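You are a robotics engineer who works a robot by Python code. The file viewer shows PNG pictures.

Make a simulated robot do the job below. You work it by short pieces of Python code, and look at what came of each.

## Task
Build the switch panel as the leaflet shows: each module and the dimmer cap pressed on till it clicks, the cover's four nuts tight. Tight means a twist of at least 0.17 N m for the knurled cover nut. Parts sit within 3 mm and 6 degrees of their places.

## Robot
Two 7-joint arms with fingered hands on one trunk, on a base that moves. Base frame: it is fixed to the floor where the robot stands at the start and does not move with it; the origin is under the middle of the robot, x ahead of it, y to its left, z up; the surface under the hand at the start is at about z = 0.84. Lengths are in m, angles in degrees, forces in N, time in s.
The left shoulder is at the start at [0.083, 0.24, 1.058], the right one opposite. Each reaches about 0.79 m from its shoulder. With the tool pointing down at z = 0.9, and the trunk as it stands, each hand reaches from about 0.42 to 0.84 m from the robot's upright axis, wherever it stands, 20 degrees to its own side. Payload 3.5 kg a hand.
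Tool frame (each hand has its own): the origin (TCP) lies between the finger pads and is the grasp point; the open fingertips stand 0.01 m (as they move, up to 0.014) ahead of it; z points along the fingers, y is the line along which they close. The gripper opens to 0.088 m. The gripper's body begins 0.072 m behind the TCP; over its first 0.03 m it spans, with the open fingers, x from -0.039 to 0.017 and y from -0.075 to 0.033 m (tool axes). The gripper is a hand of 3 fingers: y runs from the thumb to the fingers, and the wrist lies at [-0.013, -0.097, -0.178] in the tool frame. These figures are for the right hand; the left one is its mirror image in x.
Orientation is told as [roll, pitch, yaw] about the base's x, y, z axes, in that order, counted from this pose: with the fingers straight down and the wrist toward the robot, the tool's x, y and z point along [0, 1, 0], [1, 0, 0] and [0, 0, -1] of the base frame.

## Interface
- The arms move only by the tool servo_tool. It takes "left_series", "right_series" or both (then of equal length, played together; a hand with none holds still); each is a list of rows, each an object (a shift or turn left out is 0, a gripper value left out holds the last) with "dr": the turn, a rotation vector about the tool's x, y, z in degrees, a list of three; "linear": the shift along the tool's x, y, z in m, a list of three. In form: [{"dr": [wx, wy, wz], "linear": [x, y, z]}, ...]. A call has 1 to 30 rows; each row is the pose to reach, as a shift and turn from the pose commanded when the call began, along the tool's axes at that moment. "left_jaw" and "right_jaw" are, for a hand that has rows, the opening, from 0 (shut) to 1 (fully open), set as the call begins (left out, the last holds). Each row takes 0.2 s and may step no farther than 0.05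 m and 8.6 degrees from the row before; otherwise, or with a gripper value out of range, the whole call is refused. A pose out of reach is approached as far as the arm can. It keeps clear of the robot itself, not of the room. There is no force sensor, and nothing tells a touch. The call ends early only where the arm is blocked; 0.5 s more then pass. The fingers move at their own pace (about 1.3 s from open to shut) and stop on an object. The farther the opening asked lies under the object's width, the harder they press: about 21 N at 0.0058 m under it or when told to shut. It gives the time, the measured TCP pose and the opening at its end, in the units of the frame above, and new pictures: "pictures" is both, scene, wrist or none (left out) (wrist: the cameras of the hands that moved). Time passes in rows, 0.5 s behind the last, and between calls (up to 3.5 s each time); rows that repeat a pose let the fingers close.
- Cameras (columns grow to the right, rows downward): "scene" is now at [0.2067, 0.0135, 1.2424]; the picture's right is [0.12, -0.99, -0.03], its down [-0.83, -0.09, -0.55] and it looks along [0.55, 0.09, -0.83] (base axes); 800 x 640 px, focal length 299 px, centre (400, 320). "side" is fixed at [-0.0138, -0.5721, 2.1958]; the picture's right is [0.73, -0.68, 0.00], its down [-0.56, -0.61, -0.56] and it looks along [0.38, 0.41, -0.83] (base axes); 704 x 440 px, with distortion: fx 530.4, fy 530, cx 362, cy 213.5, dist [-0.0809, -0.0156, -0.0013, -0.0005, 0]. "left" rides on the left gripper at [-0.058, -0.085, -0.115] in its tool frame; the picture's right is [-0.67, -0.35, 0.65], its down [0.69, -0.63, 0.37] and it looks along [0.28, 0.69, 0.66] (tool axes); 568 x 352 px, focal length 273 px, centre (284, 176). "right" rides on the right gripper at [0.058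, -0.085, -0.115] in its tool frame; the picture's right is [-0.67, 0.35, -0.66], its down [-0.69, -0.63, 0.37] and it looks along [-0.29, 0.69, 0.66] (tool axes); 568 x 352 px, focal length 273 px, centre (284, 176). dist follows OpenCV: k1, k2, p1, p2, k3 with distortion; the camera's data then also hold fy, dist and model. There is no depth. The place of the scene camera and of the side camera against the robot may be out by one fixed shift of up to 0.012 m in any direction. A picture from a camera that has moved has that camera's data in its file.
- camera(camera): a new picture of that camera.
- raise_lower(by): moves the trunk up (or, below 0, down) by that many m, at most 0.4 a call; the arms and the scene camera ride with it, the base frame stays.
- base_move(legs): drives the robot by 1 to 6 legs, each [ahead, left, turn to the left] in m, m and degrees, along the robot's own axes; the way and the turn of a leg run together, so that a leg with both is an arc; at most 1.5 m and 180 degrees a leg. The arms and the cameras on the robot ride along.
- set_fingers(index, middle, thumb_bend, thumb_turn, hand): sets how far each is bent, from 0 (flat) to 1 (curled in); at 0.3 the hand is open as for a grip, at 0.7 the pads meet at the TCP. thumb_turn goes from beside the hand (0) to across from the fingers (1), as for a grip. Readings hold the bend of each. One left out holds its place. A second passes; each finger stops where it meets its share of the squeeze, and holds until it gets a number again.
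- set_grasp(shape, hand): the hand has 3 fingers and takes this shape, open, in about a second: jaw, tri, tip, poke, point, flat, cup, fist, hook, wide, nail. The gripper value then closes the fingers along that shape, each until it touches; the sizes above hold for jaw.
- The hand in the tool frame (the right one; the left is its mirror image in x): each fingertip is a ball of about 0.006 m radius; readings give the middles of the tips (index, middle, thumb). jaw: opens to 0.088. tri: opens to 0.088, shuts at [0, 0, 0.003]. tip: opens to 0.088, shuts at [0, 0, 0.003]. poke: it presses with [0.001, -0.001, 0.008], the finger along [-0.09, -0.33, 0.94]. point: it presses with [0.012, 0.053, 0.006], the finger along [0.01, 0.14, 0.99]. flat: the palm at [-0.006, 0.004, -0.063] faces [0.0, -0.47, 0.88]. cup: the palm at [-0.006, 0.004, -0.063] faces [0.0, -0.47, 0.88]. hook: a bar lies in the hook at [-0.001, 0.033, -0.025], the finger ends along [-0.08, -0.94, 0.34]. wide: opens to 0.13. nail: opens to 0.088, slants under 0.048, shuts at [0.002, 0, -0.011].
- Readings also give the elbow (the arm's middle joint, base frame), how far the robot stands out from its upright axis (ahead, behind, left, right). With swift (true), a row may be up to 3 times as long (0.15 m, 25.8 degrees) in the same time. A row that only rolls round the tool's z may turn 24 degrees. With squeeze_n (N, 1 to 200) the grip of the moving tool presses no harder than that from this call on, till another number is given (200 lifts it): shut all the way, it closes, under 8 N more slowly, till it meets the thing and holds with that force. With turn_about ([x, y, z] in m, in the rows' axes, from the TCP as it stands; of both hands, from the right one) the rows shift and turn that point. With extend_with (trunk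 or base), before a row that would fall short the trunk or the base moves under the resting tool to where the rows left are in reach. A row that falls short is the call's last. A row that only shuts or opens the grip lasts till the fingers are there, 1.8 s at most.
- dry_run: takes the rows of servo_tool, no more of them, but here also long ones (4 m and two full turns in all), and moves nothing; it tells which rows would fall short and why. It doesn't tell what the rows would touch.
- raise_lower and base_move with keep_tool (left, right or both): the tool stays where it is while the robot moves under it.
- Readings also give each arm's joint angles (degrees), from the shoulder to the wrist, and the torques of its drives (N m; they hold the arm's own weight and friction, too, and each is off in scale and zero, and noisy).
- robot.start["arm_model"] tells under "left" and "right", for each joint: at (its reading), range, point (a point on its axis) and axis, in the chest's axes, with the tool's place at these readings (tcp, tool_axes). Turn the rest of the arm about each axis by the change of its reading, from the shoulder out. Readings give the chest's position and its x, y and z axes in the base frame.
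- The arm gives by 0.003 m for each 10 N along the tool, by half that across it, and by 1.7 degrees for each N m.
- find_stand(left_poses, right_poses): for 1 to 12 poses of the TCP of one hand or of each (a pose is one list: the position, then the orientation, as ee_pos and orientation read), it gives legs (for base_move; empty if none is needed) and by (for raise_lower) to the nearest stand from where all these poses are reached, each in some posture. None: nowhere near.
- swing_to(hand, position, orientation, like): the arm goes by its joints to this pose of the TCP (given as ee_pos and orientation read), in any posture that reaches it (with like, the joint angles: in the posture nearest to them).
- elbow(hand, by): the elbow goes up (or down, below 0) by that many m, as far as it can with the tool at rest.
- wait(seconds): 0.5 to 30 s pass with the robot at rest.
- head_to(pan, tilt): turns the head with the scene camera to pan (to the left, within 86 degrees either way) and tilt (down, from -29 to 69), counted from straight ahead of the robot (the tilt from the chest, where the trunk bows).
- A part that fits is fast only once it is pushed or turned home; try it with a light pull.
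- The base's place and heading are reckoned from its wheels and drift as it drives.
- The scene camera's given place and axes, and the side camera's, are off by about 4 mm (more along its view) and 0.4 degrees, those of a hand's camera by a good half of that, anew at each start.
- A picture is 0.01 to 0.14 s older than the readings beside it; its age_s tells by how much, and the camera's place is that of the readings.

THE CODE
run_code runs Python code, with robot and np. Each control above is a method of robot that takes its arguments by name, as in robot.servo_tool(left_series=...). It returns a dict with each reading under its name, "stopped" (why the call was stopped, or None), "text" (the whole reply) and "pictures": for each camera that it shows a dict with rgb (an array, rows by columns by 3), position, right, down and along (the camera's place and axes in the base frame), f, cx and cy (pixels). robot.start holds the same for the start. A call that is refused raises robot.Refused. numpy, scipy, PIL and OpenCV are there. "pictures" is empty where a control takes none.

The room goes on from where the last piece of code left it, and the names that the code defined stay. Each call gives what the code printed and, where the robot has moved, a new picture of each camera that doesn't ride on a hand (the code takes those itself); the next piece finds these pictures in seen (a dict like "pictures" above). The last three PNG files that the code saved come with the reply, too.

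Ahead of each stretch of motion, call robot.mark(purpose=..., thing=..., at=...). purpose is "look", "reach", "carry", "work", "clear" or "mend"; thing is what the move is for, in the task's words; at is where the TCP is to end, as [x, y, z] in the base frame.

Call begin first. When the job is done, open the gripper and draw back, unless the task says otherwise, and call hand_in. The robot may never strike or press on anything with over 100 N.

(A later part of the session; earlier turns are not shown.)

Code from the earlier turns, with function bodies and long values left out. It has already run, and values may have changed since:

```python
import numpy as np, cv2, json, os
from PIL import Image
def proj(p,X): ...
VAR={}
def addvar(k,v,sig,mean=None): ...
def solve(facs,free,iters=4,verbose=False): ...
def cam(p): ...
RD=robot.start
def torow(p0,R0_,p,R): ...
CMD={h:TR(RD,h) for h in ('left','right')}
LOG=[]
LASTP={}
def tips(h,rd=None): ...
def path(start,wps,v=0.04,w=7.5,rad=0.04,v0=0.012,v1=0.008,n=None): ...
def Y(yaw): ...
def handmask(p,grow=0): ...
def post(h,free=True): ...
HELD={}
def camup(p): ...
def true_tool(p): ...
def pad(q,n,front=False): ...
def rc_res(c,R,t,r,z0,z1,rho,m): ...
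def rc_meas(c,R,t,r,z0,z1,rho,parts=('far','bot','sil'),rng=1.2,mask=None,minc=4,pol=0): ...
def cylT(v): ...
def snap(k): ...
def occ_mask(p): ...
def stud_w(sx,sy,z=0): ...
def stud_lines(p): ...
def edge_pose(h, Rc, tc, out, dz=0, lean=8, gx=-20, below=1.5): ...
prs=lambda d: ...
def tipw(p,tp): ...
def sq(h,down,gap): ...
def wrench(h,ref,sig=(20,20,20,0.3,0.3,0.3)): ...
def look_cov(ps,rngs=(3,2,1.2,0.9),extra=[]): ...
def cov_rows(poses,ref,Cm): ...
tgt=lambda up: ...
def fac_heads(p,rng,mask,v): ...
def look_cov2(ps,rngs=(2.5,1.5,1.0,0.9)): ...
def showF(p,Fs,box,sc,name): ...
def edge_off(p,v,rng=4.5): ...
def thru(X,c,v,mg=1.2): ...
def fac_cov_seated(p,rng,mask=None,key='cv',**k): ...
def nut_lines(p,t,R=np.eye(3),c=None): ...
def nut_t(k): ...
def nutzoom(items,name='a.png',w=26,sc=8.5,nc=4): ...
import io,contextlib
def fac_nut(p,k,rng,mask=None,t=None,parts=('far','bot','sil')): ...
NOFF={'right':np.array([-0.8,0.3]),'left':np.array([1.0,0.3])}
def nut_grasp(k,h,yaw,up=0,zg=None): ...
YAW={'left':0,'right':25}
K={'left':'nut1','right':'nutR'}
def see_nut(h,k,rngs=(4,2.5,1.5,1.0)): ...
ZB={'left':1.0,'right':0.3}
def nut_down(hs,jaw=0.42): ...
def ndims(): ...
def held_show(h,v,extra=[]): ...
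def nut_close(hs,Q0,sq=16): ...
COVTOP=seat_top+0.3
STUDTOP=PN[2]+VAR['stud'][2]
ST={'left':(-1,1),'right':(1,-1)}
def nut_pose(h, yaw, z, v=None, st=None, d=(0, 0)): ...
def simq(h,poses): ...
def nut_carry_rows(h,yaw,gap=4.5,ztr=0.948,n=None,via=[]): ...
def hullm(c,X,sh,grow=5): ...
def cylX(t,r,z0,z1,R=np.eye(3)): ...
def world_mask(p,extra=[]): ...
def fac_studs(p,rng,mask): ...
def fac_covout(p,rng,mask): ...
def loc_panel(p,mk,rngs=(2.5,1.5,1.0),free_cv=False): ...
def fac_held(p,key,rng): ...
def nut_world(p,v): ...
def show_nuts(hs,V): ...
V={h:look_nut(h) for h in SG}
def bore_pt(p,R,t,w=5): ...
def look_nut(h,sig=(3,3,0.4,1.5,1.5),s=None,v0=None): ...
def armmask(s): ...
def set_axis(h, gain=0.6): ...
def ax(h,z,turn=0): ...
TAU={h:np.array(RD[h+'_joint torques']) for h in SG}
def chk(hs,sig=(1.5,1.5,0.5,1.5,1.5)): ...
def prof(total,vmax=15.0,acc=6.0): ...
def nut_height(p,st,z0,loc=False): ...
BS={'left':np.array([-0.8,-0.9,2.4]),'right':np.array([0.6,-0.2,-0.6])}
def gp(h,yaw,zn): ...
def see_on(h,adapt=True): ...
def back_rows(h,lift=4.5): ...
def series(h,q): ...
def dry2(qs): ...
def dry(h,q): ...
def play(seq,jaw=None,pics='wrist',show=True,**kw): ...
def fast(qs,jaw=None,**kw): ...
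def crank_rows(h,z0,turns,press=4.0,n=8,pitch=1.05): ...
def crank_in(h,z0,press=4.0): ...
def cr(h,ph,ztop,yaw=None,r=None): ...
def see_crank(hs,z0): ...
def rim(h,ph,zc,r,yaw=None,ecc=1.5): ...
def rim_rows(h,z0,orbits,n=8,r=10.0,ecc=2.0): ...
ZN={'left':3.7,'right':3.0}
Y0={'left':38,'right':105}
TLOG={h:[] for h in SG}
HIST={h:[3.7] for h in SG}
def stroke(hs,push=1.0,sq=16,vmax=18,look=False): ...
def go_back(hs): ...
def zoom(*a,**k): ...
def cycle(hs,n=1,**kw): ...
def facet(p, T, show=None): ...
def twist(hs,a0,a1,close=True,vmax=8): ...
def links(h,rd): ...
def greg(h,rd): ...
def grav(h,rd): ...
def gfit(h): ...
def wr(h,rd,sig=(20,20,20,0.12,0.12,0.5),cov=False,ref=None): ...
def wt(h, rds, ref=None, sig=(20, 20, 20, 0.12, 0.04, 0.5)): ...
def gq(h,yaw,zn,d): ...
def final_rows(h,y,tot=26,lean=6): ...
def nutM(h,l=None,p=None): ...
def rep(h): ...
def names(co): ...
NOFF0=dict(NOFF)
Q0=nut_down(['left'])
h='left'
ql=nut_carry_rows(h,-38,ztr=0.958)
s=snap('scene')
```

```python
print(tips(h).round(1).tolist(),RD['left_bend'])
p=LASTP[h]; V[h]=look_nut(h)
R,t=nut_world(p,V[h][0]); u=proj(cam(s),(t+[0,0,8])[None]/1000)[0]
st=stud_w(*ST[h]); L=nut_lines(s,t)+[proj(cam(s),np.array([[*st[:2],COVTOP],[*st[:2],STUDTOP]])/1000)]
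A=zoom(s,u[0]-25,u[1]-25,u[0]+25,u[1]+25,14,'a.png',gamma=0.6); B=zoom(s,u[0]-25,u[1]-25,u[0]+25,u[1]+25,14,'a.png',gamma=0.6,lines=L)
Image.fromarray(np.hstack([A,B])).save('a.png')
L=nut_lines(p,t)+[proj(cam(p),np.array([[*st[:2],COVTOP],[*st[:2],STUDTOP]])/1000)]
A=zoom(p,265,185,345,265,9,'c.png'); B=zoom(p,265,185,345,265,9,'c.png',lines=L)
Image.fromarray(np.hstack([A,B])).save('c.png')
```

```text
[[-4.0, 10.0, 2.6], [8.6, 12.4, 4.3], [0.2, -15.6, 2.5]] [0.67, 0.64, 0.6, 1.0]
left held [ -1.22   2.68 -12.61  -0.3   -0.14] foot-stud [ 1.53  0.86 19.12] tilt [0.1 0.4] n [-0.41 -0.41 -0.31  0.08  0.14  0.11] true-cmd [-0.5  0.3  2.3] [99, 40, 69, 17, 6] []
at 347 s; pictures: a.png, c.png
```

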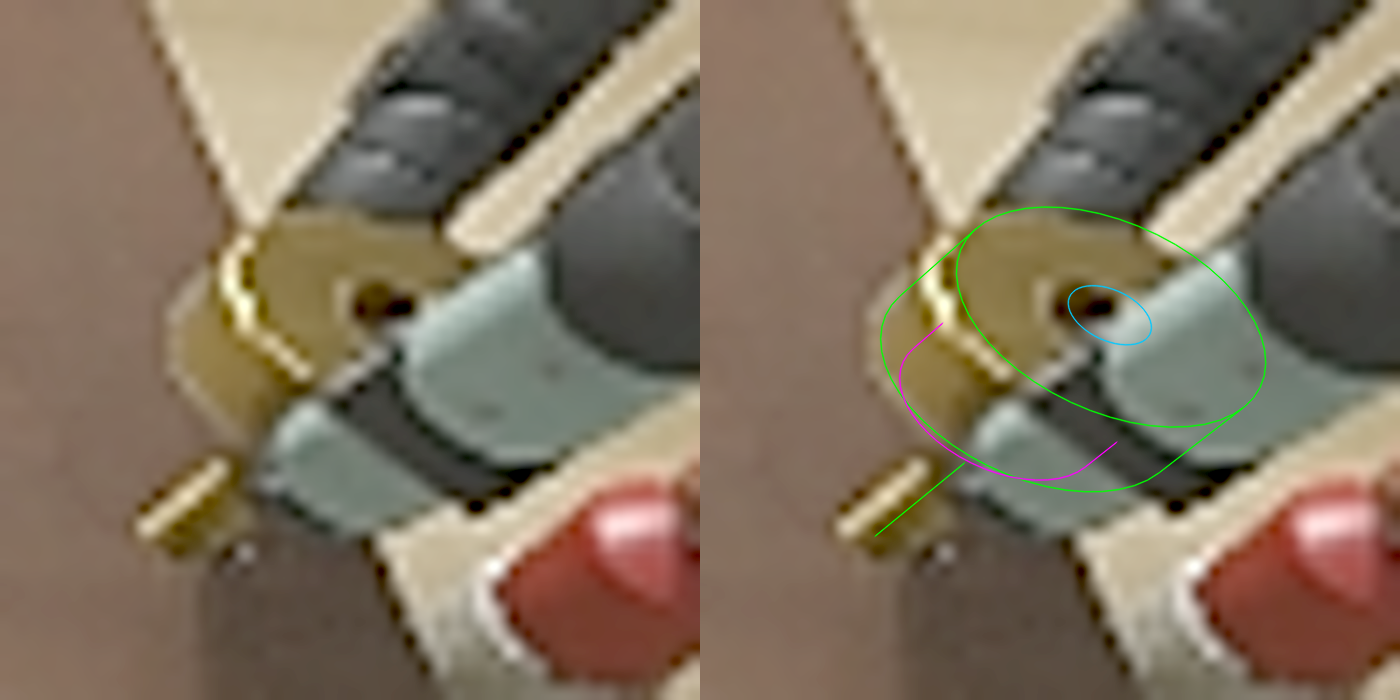

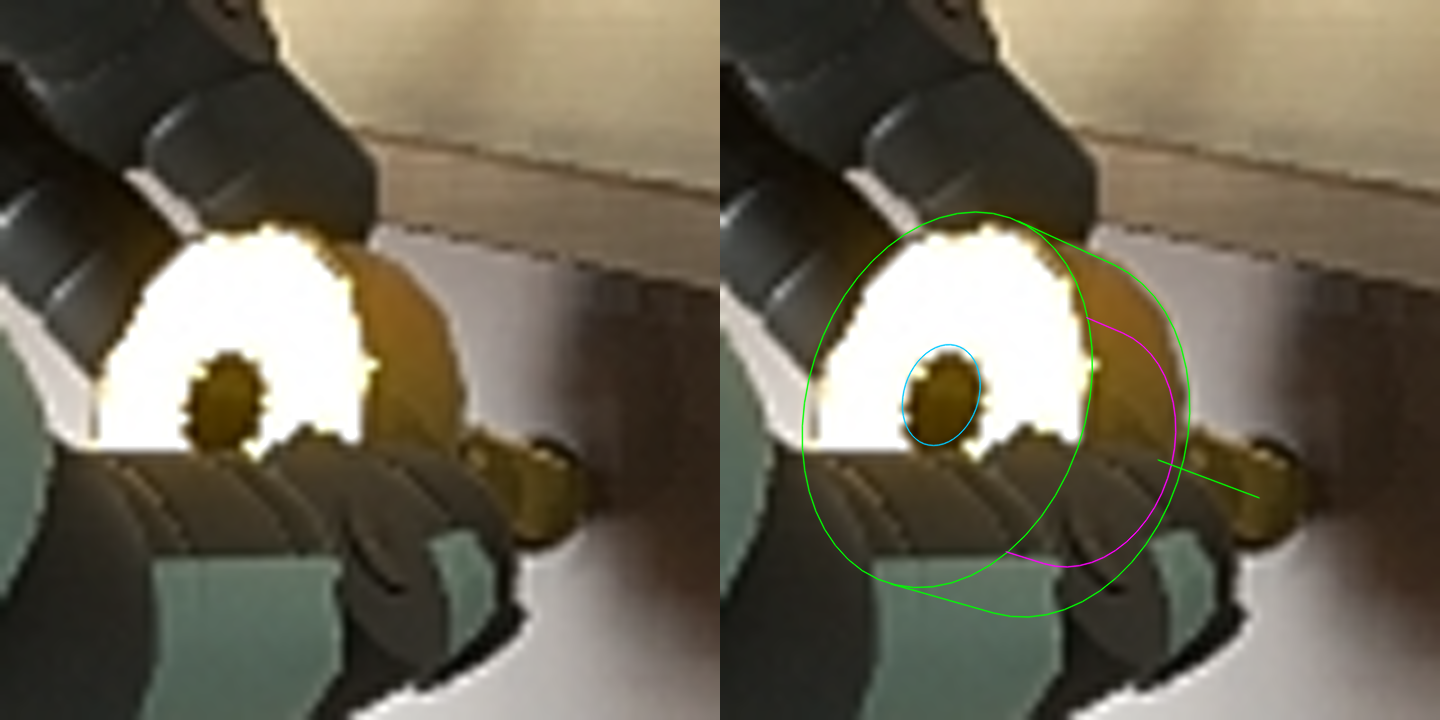

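```python
def greenmask(s,dil=3):
    hsv=cv2.cvtColor(np.ascontiguousarray(s['rgb']),cv2.COLOR_RGB2HSV); m=(((hsv[...,0]>45)&(hsv[...,0]<110))|((hsv[...,1]<45)&(hsv[...,2]<140))).astype(np.uint8)
    m=cv2.morphologyEx(m,cv2.MORPH_OPEN,np.ones((2,2),np.uint8)); return cv2.dilate(m,np.ones((dil,dil),np.uint8))
def look2(h,s,v0=None,sig=(3,3,0.8,2.5,2.5),bore=None):
    p=LASTP[h]; key='held_'+h; addvar(key,HELD[h] if v0 is None else v0,sig); nk='n%d'%p['_id']; ns='n%d'%s['_id']
    for rg in(3,2): Fh=fac_held(p,key,rg); solve(Fh,[key])
    W=lambda: nut_world(p,VAR[key])
    mk=handmask(p)|hullm(camup(p),cylX(cylT(VAR[key])[1],12,0,14),(352,568))|world_mask(p); Fp=loc_panel(p,mk)
    Fq=loc_panel(s,armmask(s)|world_mask(s,[cylX(W()[1],20,0,30)]),rngs=(0.9,)); gm=greenmask(s)
    for rg in(2.5,1.6,1.1,1.0):
        Fh=fac_held(p,key,max(rg,1.2)); m=rc_meas(cam(s),*W(),*ndims(),rng=rg,mask=gm,minc=8)
        Fs=[dict(vars=[key,nk,ns],f=lambda: rc_res(cam(s),*W(),*ndims(),m),sig=0.5,c=max(0.4,rg/3),m=m)]
        if bore is not None: Fs.append(dict(vars=[key,nk,ns],f=lambda: proj(cam(s),((W()[0]@[0,0,13.6]+W()[1])/1000)[None])[0]-bore,sig=0.3,c=3))
        solve(Fp+Fq+Fh+Fs,[key,nk,ns])
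    v=VAR[key].copy(); R,t=W(); st=stud_w(*ST[h]); e=np.r_[t[:2]-st[:2],t[2]-COVTOP]; tilt=np.degrees(R[:2,2])
    print(h,'held',v.round(2),'foot-stud',e.round(2),'tilt',tilt.round(1),'n',VAR[nk].round(2),VAR[ns].round(2),'true-cmd',(true_tool(p)[1]-CMD[h][0]*1000).round(1),[(len(F['f']()),np.std(F['f']()).round(2)) for F in Fh+Fs])
    ims=[]
    for q_,w_ in((s,25),(p,39)):
        u=proj(cam(q_),(t+[0,0,5])[None]/1000)[0].astype(int); c_=cam(q_)
        ring=lambda r_,z_: proj(c_,(np.stack([r_*np.cos(np.linspace(0,6.29,40)),r_*np.sin(np.linspace(0,6.29,40)),np.full(40,z_)],1)@R.T+t)/1000)
        sr=lambda z_: proj(c_,np.stack([st[0]+2.5*np.cos(np.linspace(0,6.29,20)),st[1]+2.5*np.sin(np.linspace(0,6.29,20)),np.full(20,z_)],1)/1000)
        im=zoom(q_,u[0]-w_,u[1]-w_,u[0]+w_,u[1]+w_,350/w_,'a.png',gamma=0.7,lines=[ring(11.5,14),ring(11.7,4.3),(ring(3,13.8),(0,200,255)),(sr(COVTOP),(255,0,255)),(sr(STUDTOP),(255,0,255))]); ims.append(cv2.resize(im,(700,700)))
    Image.fromarray(np.hstack(ims)).save('a.png'); return v,e,tilt
V[h]=look2(h,s)
```

```text
left held [ -0.49   3.13 -13.52  -0.07  -0.98] foot-stud [ 2.87  0.97 17.7 ] tilt [-0.7  0.8] n [-0.36 -0.09  0.34  0.08  0.1   0.13] [ 0.04  0.06 -0.14 -0.01  0.04  0.01] true-cmd [-0.   0.5  1.7] [(17, np.float64(0.22)), (5, np.float64(0.08)), (15, np.float64(0.32))]
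at 347 s; pictures: a.png
```

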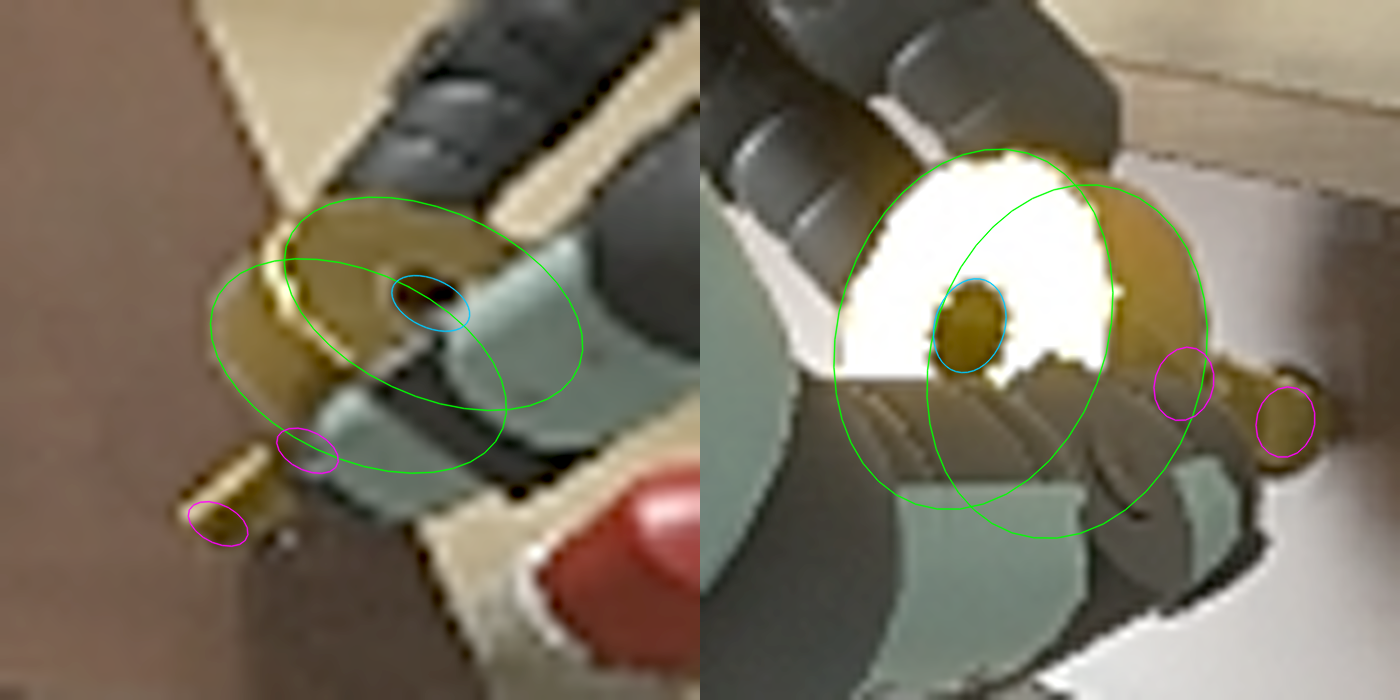

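```python
HELD[h]=V[h][0].copy(); set_axis(h); TAU[h]=np.array(RD[h+'_joint torques'])
q=[ax(h,z) for z in (17,15.5,13.8,12,10.3,9)]
robot.mark(purpose='carry',thing='cover nut',at=list(q[-1][0]))
fast({h:q}); post(h,False); s=snap('scene'); print(wt(h,LOG[-1])[0].round(2),tips(h).round(1).tolist()); V2=look2(h,s,sig=(1.5,1.5,0.8,2,2))
```

```text
left t 348.7 [0.4925, -0.1397, 0.9201] [-0.1, 0.7, -38.1] w 0.0132 err [-0.3  0.1  1.2] q [113.0, -1.3, -70.1, 69.9, 85.6, -86.2, 85.7]
[-0.8  -0.62 -0.27  0.04 -0.    0.02] [[-4.0, 10.0, 2.6], [8.6, 12.4, 4.3], [-1.2, -16.9, 1.7]]
left held [  0.28   3.15 -14.31  -0.28  -1.11] foot-stud [ 0.45 -0.72  8.46] tilt [-0.   0.5] n [-0.03  0.26  0.39  0.07  0.09  0.12] [ 0.04  0.08 -0.13 -0.01  0.04  0.03] true-cmd [-0.2  0.2  2. ] [(17, np.float64(0.14)), (8, np.float64(0.17)), (14, np.float64(0.37))]
at 349 s; pictures: scene, side, a.png
```

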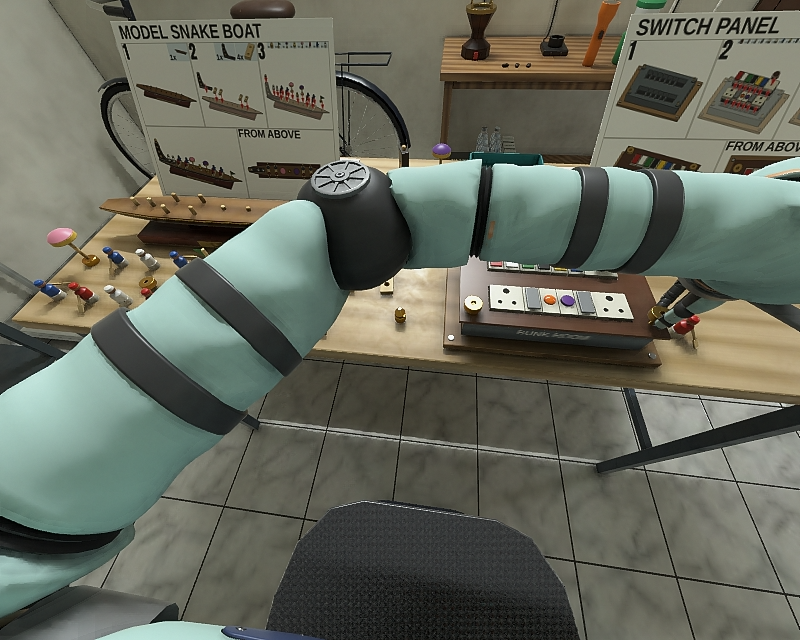

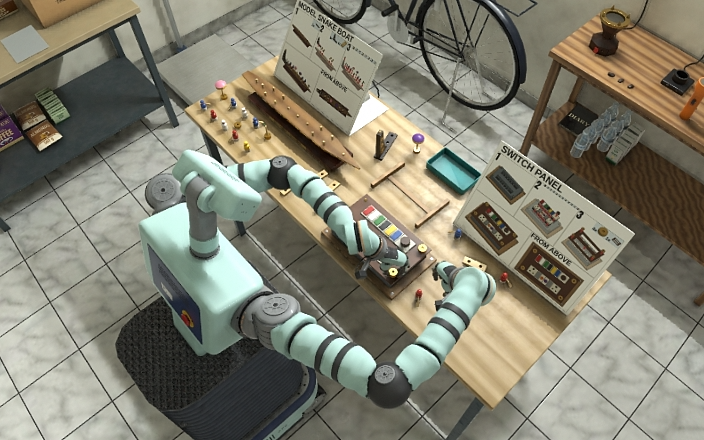

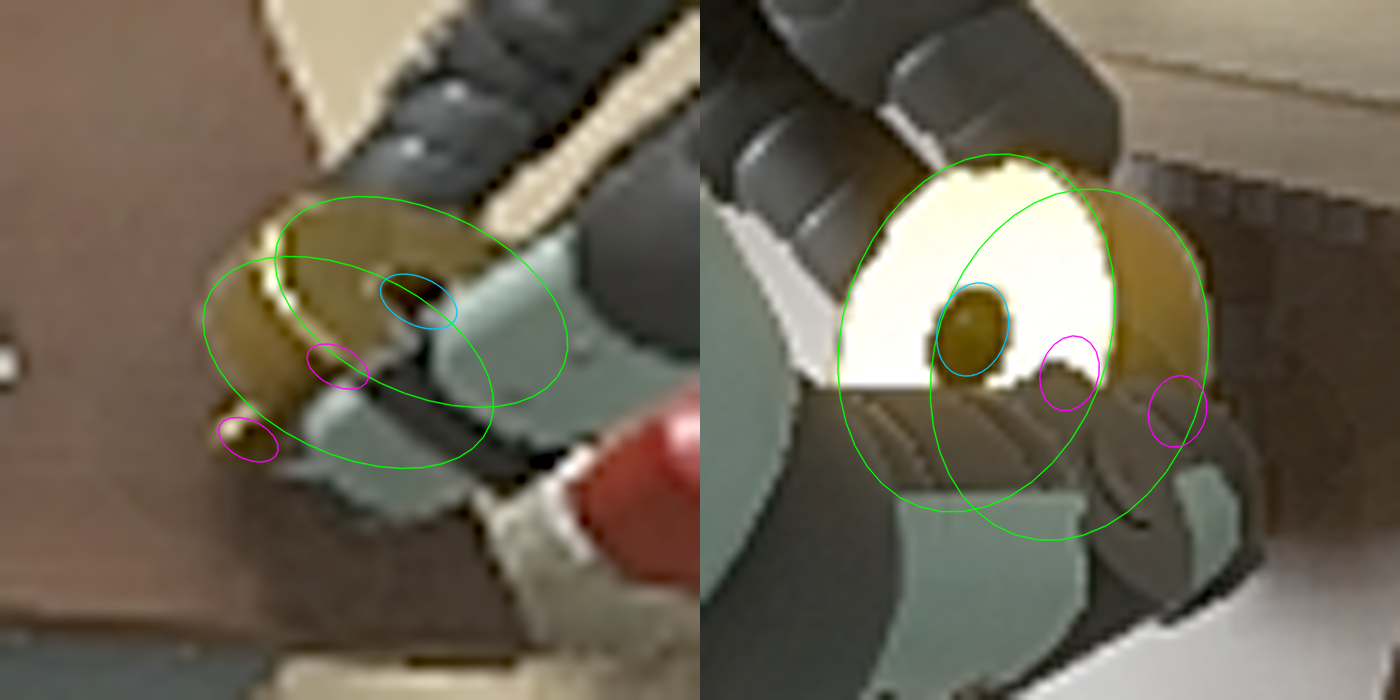

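```python
q=[ax(h,z) for z in (7,5,3.4,2.8)]+[ax(h,2.8-0.003*a,a) for a in prof(60,12,5)]
robot.mark(purpose='work',thing='cover nut',at=list(q[-1][0]))
fast({h:q}); post(h,False); s=snap('scene'); print(wt(h,LOG[-1])[0].round(2),tips(h).round(1).tolist()); V2=look2(h,s,sig=(1.5,1.5,0.8,2,2))
```

```text
left t 351.4 [0.4904, -0.1382, 0.9171] [0.0, 0.7, -98.0] w 0.0134 err [-0.6 -1.1  4.6] q [106.8, -1.4, -61.3, 55.3, 114.8, -75.5, -2.2]
[-0.6  -0.31  2.69 -0.02 -0.01  0.04] [[-4.0, 10.0, 2.6], [7.7, 12.6, 2.6], [-2.2, -17.7, 2.7]]
left held [ -1.27   2.56 -13.22   0.27  -1.56] foot-stud [-0.2  -0.62  5.29] tilt [-0.1  0.8] n [ 0.11  0.42  0.31 -0.05  0.11 -0.05] [ 0.03  0.03 -0.07 -0.01  0.02  0.03] true-cmd [ 0.3 -1.   4.1] [(17, np.float64(0.18)), (10, np.float64(0.19)), (16, np.float64(0.21))]
at 351 s; pictures: scene, side, a.png
```

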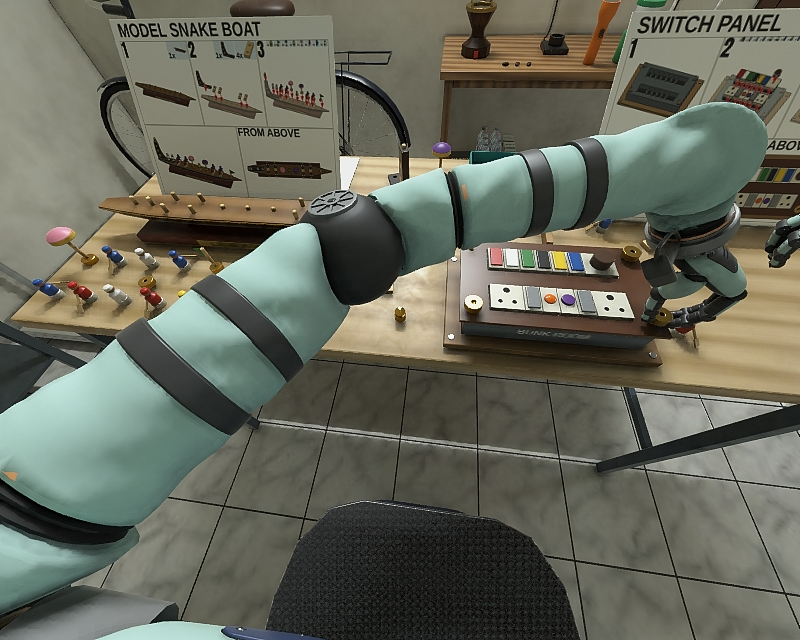

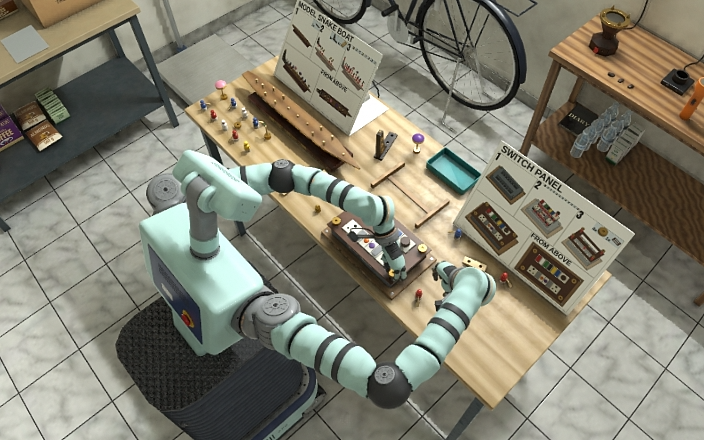

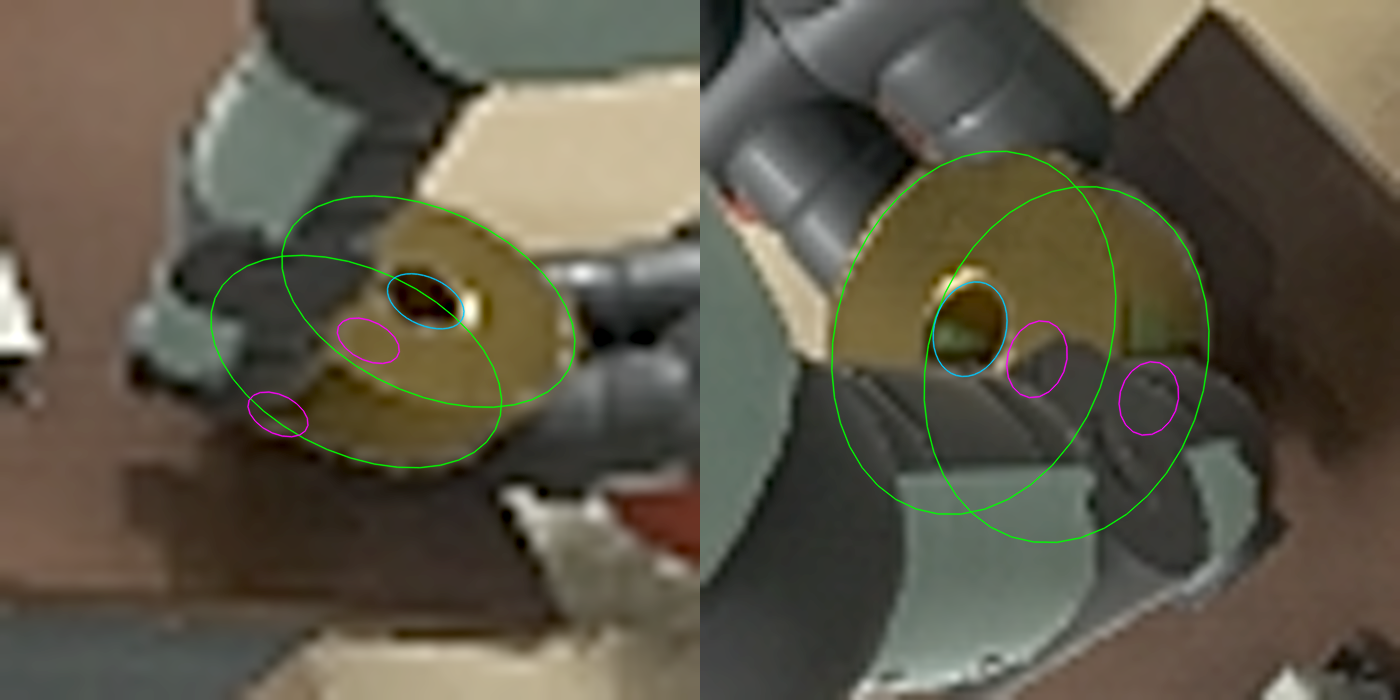

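```python
ST['right']=(-1,-1); BS['right']=np.zeros(3); K['right']='nut2'; K['left']='nut3'; YAW['left']=-78
g=nut_grasp('nut3','left',-78,up=30); c=CMD['left']
up=(c[0]+[0,0,0.0035],c[1])
ql=[up]+path(up,[(np.r_[c[0][:2],0.965],c[1]),(np.r_[g[0][:2],0.945],g[1]),g],v=0.046,w=8,rad=0.03,v0=0.004,v1=0.008)
print(len(ql),dry2({'left':ql})[:200])
for y0 in (135,128,120,112):
    e=gp('right',y0,6.1); qr=[CMD['right']]*7+path(CMD['right'],[(e[0]+[0,0,0.05],e[1]),e],v=0.03,w=7,rad=0.02,v1=0.005,n=len(ql)-7)
    print(y0,dry2({'left':ql,'right':qr})[:200].replace('\n',' '))
    for y1 in(-50,-60,-75):
        n=len(ql); rows=qr+[gp('right',y0+(y1-y0)*f,6) for f in(.25,.5,.75,1)]
        print('   ',y1,robot.dry_run(left_series=[torow(*CMD['left'],*x) for x in pad(ql,len(rows))],right_series=[torow(*CMD['right'],*x) for x in rows])['text'][:170].replace('\n',' '))
```

```text
24 every row is in reach
left fingertips at the last pose, as now bent (base frame): [[0.528, 0.645, 0.881], [0.541, 0.645, 0.881], [0.525, 0.672, 0.882]]
135 right hand would fall short: row 14, 15, 16, 17, 18, 19, 20, 21, 22, 23, 24 (row 14: joint 5 at its end (1 is at the shoulder); short by 0.007 m and 3.0 degrees; another posture of the arm reaches the
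    -50 right hand would fall short: row 14, 15, 16, 17, 18, 19, 20, 21, 22, 23, 24, 25 (row 14: joint 5 at its end (1 is at the shoulder); short by 0.007 m and 3.0 degrees; anot
    -60 right hand would fall short: row 14, 15, 16, 17, 18, 19, 20, 21, 22, 23, 24, 25 (row 14: joint 5 at its end (1 is at the shoulder); short by 0.007 m and 3.0 degrees; the 
    -75 right hand would fall short: row 14, 15, 16, 17, 18, 19, 20, 21, 22, 23, 24, 25 (row 14: joint 5 at its end (1 is at the shoulder); short by 0.007 m and 3.0 degrees; the 
128 right hand would fall short: row 15, 16, 17, 18, 19, 20, 21, 22, 23, 24 (row 15: joint 5 at its end (1 is at the shoulder); short by 0.007 m and 3.0 degrees; another posture of the arm reaches the las
    -50 right hand would fall short: row 15, 16, 17, 18, 19, 20, 21, 22, 23, 24 (row 15: joint 5 at its end (1 is at the shoulder); short by 0.007 m and 3.0 degrees; another post
    -60 right hand would fall short: row 15, 16, 17, 18, 19, 20, 21, 22, 23, 24 (row 15: joint 5 at its end (1 is at the shoulder); short by 0.007 m and 3.0 degrees; the last pos
    -75 right hand would fall short: row 15, 16, 17, 18, 19, 20, 21, 22, 23, 24 (row 15: joint 5 at its end (1 is at the shoulder); short by 0.007 m and 3.0 degrees; the last pos
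120 right hand would fall short: row 16, 17, 18, 19, 20, 21, 22 (row 16: joint 5 at its end (1 is at the shoulder); short by 0.006 m and 2.0 degrees; another posture of the arm reaches the last pose; with
    -50 right hand would fall short: row 16, 17, 18, 19, 20, 21, 22 (row 16: joint 5 at its end (1 is at the shoulder); short by 0.006 m and 2.0 degrees; another posture of the a
    -60 right hand would fall short: row 16, 17, 18, 19, 20, 21, 22 (row 16: joint 5 at its end (1 is at the shoulder); short by 0.006 m and 2.0 degrees; the last pose is in reac
    -75 right hand would fall short: row 16, 17, 18, 19, 20, 21, 22 (row 16: joint 5 at its end (1 is at the shoulder); short by 0.006 m and 2.0 degrees; the last pose is in reac
112 right hand would fall short: row 18, 19 (row 18: joint 5 at its end (1 is at the shoulder); short by 0.006 m and 2.0 degrees; another posture of the arm reaches the last pose; with extend_with the rob
    -50 right hand would fall short: row 18, 19 (row 18: joint 5 at its end (1 is at the shoulder); short by 0.006 m and 2.0 degrees; another posture of the arm reaches the last 
    -60 right hand would fall short: row 18, 19 (row 18: joint 5 at its end (1 is at the shoulder); short by 0.006 m and 2.0 degrees; the last pose is in reach with the trunk mov
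    -75 right hand would fall short: row 18, 19 (row 18: joint 5 at its end (1 is at the shoulder); short by 0.006 m and 2.0 degrees; the last pose is in reach with the trunk mov
at 351 s; pictures: scene, side
```

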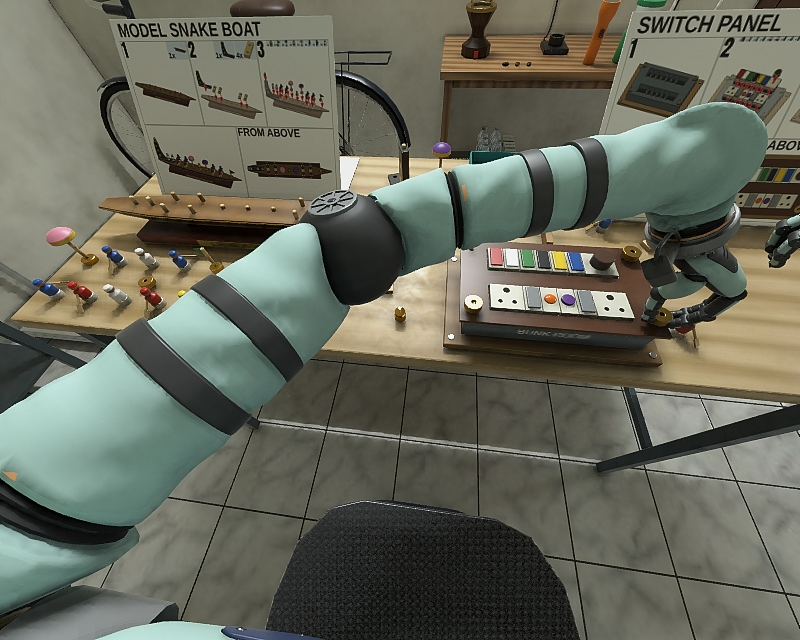

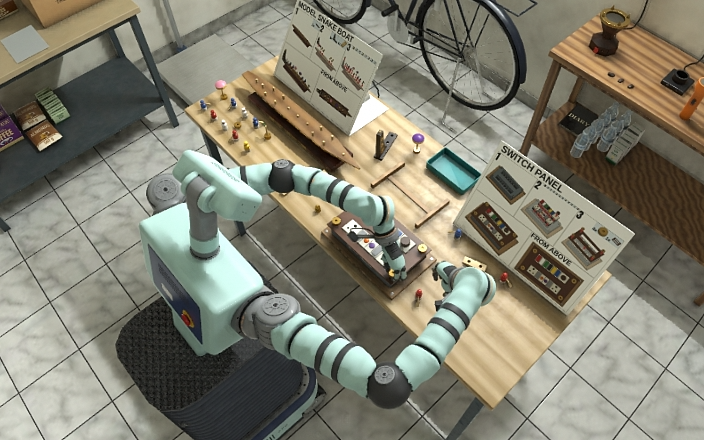

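```python
y0=118; e=gp('right',y0,6.1); qr=[CMD['right']]*7+path(CMD['right'],[(e[0]+[0,0,0.05],Y(95)),e],v=0.03,w=7,rad=0.02,v1=0.005,n=len(ql)-7)
for y1 in(-45,-50,-55,-60):
    rows=qr+[gp('right',y0+(y1-y0)*f,6) for f in(.25,.5,.75,1)]
    print('   ',y1,robot.dry_run(left_series=[torow(*CMD['left'],*x) for x in pad(ql,len(rows))],right_series=[torow(*CMD['right'],*x) for x in rows])['text'][:170].replace('\n',' '))
robot.mark(purpose='reach',thing='cover nut',at=list(ql[-1][0]))
fast({'left':ql,'right':qr},jaw={'left':0.42,'right':0.40})
p=post('left'); A=see_nut('left','nut3'); ZN['right']=6.1; o=see_on('right'); Image.fromarray(A).save('a.png'); print(wt('right',LOG[-1])[0].round(2))
Image.fromarray(p['rgb']).resize((1136,704),Image.LANCZOS).save('c.png')
```

```text
-45 every row is in reach left fingertips at the last pose, as now bent (base frame): [[0.528, 0.645, 0.881], [0.541, 0.645, 0.881], [0.525, 0.672, 0.882]] right fingertips a
    -50 every row is in reach left fingertips at the last pose, as now bent (base frame): [[0.528, 0.645, 0.881], [0.541, 0.645, 0.881], [0.525, 0.672, 0.882]] right fingertips a
    -55 every row is in reach left fingertips at the last pose, as now bent (base frame): [[0.528, 0.645, 0.881], [0.541, 0.645, 0.881], [0.525, 0.672, 0.882]] right fingertips a
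    -60 every row is in reach left fingertips at the last pose, as now bent (base frame): [[0.528, 0.645, 0.881], [0.541, 0.645, 0.881], [0.525, 0.672, 0.882]] right fingertips a
left t 356.7 [0.5309, 0.6575, 0.8841] [0.0, 0.1, -78.1] w 0.0369 err [0.3 1.5 0.5] q [42.1, 83.8, -16.7, 62.4, 158.6, -117.9, -47.9]
right t 356.7 [0.4943, -0.1358, 0.9161] [0.1, 0.1, 117.9] w 0.0345 err [ 0.6  1.4 -0.5] q [79.0, 85.6, -59.9, 102.3, 164.6, -101.5, -52.9]
nut3 [530.2 656.3] was [531.6 655.9] n 60 rms 0.29
right nut height 5.76 side -0.47 in hand [  0.4   1.1 -11.4] true-cmd [ 1.7  1.  -1.4]
[-0.19  0.01 -0.02 -0.02  0.   -0.01]
at 357 s; pictures: scene, side, b.png, a.png, c.png
```

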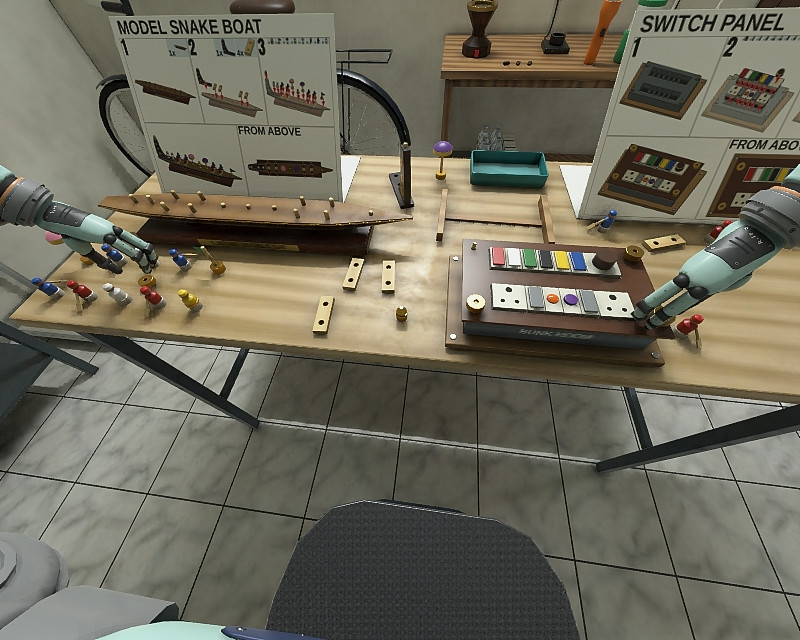

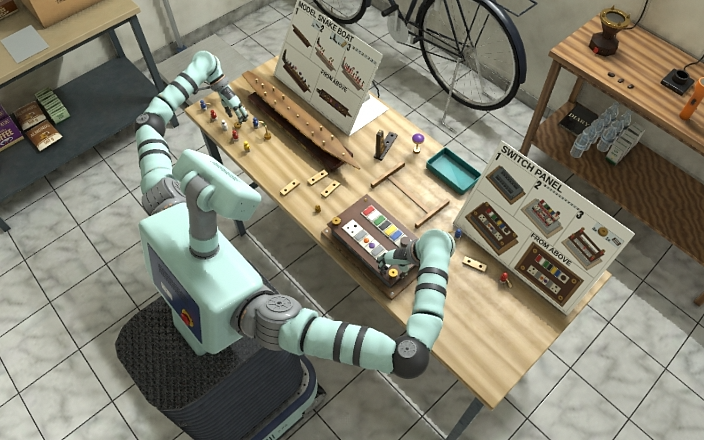

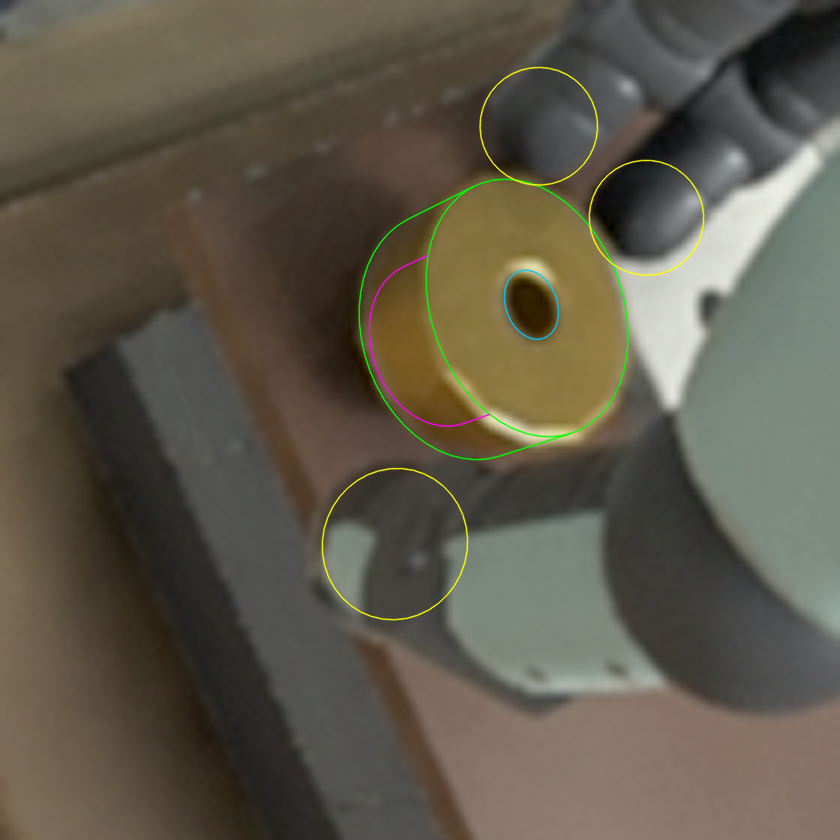

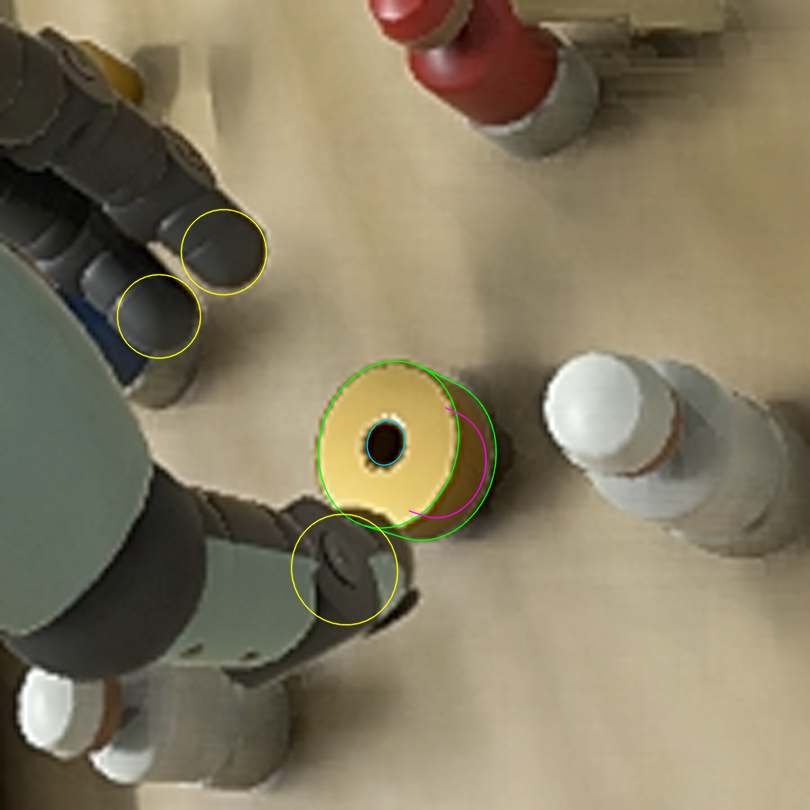

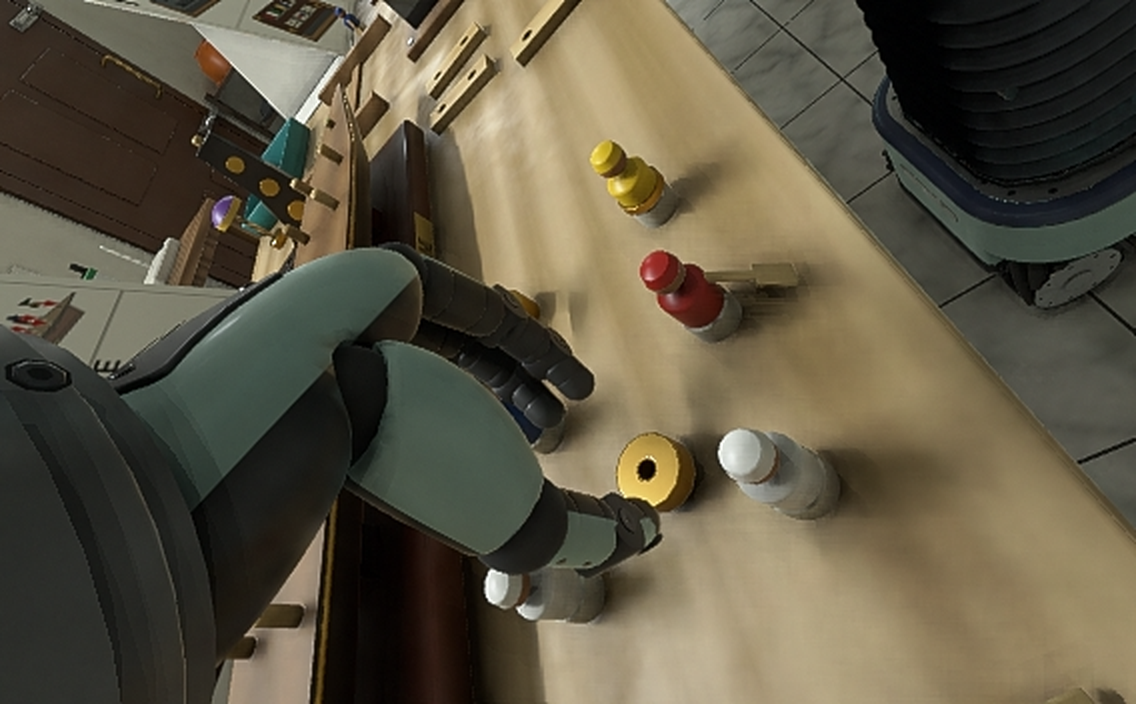

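```python
h='left'; bias=true_tool(p)[1]-CMD[h][0]*1000; print('bias',bias.round(1))
HIST['right']=[5.76]; ZN['right']=5.76; BS['right']=o[1]*0.8; Y0['right']=116; TLOG['right']=[]
NOFF[h]=np.array([1.6,0.6])+(Y(YAW[h]).T@bias)[:2]*0.3
gl=nut_grasp(K[h],h,YAW[h],up=-ZB[h]); NOFF.update(NOFF0)
robot.mark(purpose='reach',thing='cover nut',at=list(gl[0]))
fast({'left':path(CMD[h],[gl],v=0.013,v0=0.01,v1=0.004,n=4),'right':path(CMD['right'],[gp('right',116,5.76)],n=3)})
p=post(h); A=see_nut(h,'nut3',rngs=(2.5,1.5,1.0)); R,t=true_tool(p); Q0={h:R.T@(nut_t('nut3')-t)}; print(Q0); o=see_on('right')
Image.fromarray(A).save('a.png')
for y1 in(-62,-68,-74,-80):
    print('   ',y1,robot.dry_run(right_series=[torow(*CMD['right'],*gp('right',116+(y1-116)*f,6)) for f in(.25,.5,.75,1)])['text'][:170].replace('\n',' '))
```

```text
bias [0.7 1.1 0.7]
left t 358.7 [0.5284, 0.6559, 0.8538] [0.0, 0.1, -78.1] w 0.0369 err [ 0.  -0.3  1.2] q [38.5, 81.5, -15.4, 63.0, 155.1, -114.2, -51.6]
right t 358.7 [0.4932, -0.136, 0.9169] [-0.1, 0.2, 116.1] w 0.0345 err [ 0.9  2.  -0.5] q [78.5, 86.7, -59.5, 103.3, 163.8, -99.7, -52.4]
nut3 [530.7 655.6] was [530.2 656.3] n 53 rms 0.29
{'left': array([  0.5049,   1.394 , -13.2149])}
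right nut height 6.06 side -0.15 in hand [  0.6  -0.6 -11.9] true-cmd [ 1.6  0.9 -1.2]
    -62 every row is in reach right fingertips at the last pose, as now bent (base frame): [[0.509, -0.154, 0.913], [0.496, -0.162, 0.914], [0.482, -0.115, 0.914]]
    -68 right hand would fall short: row 4 (row 4: joint 5 at its end (1 is at the shoulder); short by 0.001 m and 170.0 degrees; another posture of the arm reaches the last pose
    -74 right hand would fall short: row 4 (row 4: joint 5 at its end (1 is at the shoulder); short by 0.0 m and 164.0 degrees; another posture of the arm reaches the last pose; 
    -80 right hand would fall short: row 4 (row 4: joint 5 at its end (1 is at the shoulder); short by 0.002 m and 157.0 degrees; another posture of the arm reaches the last pose
at 359 s; pictures: scene, side, b.png, a.png
```

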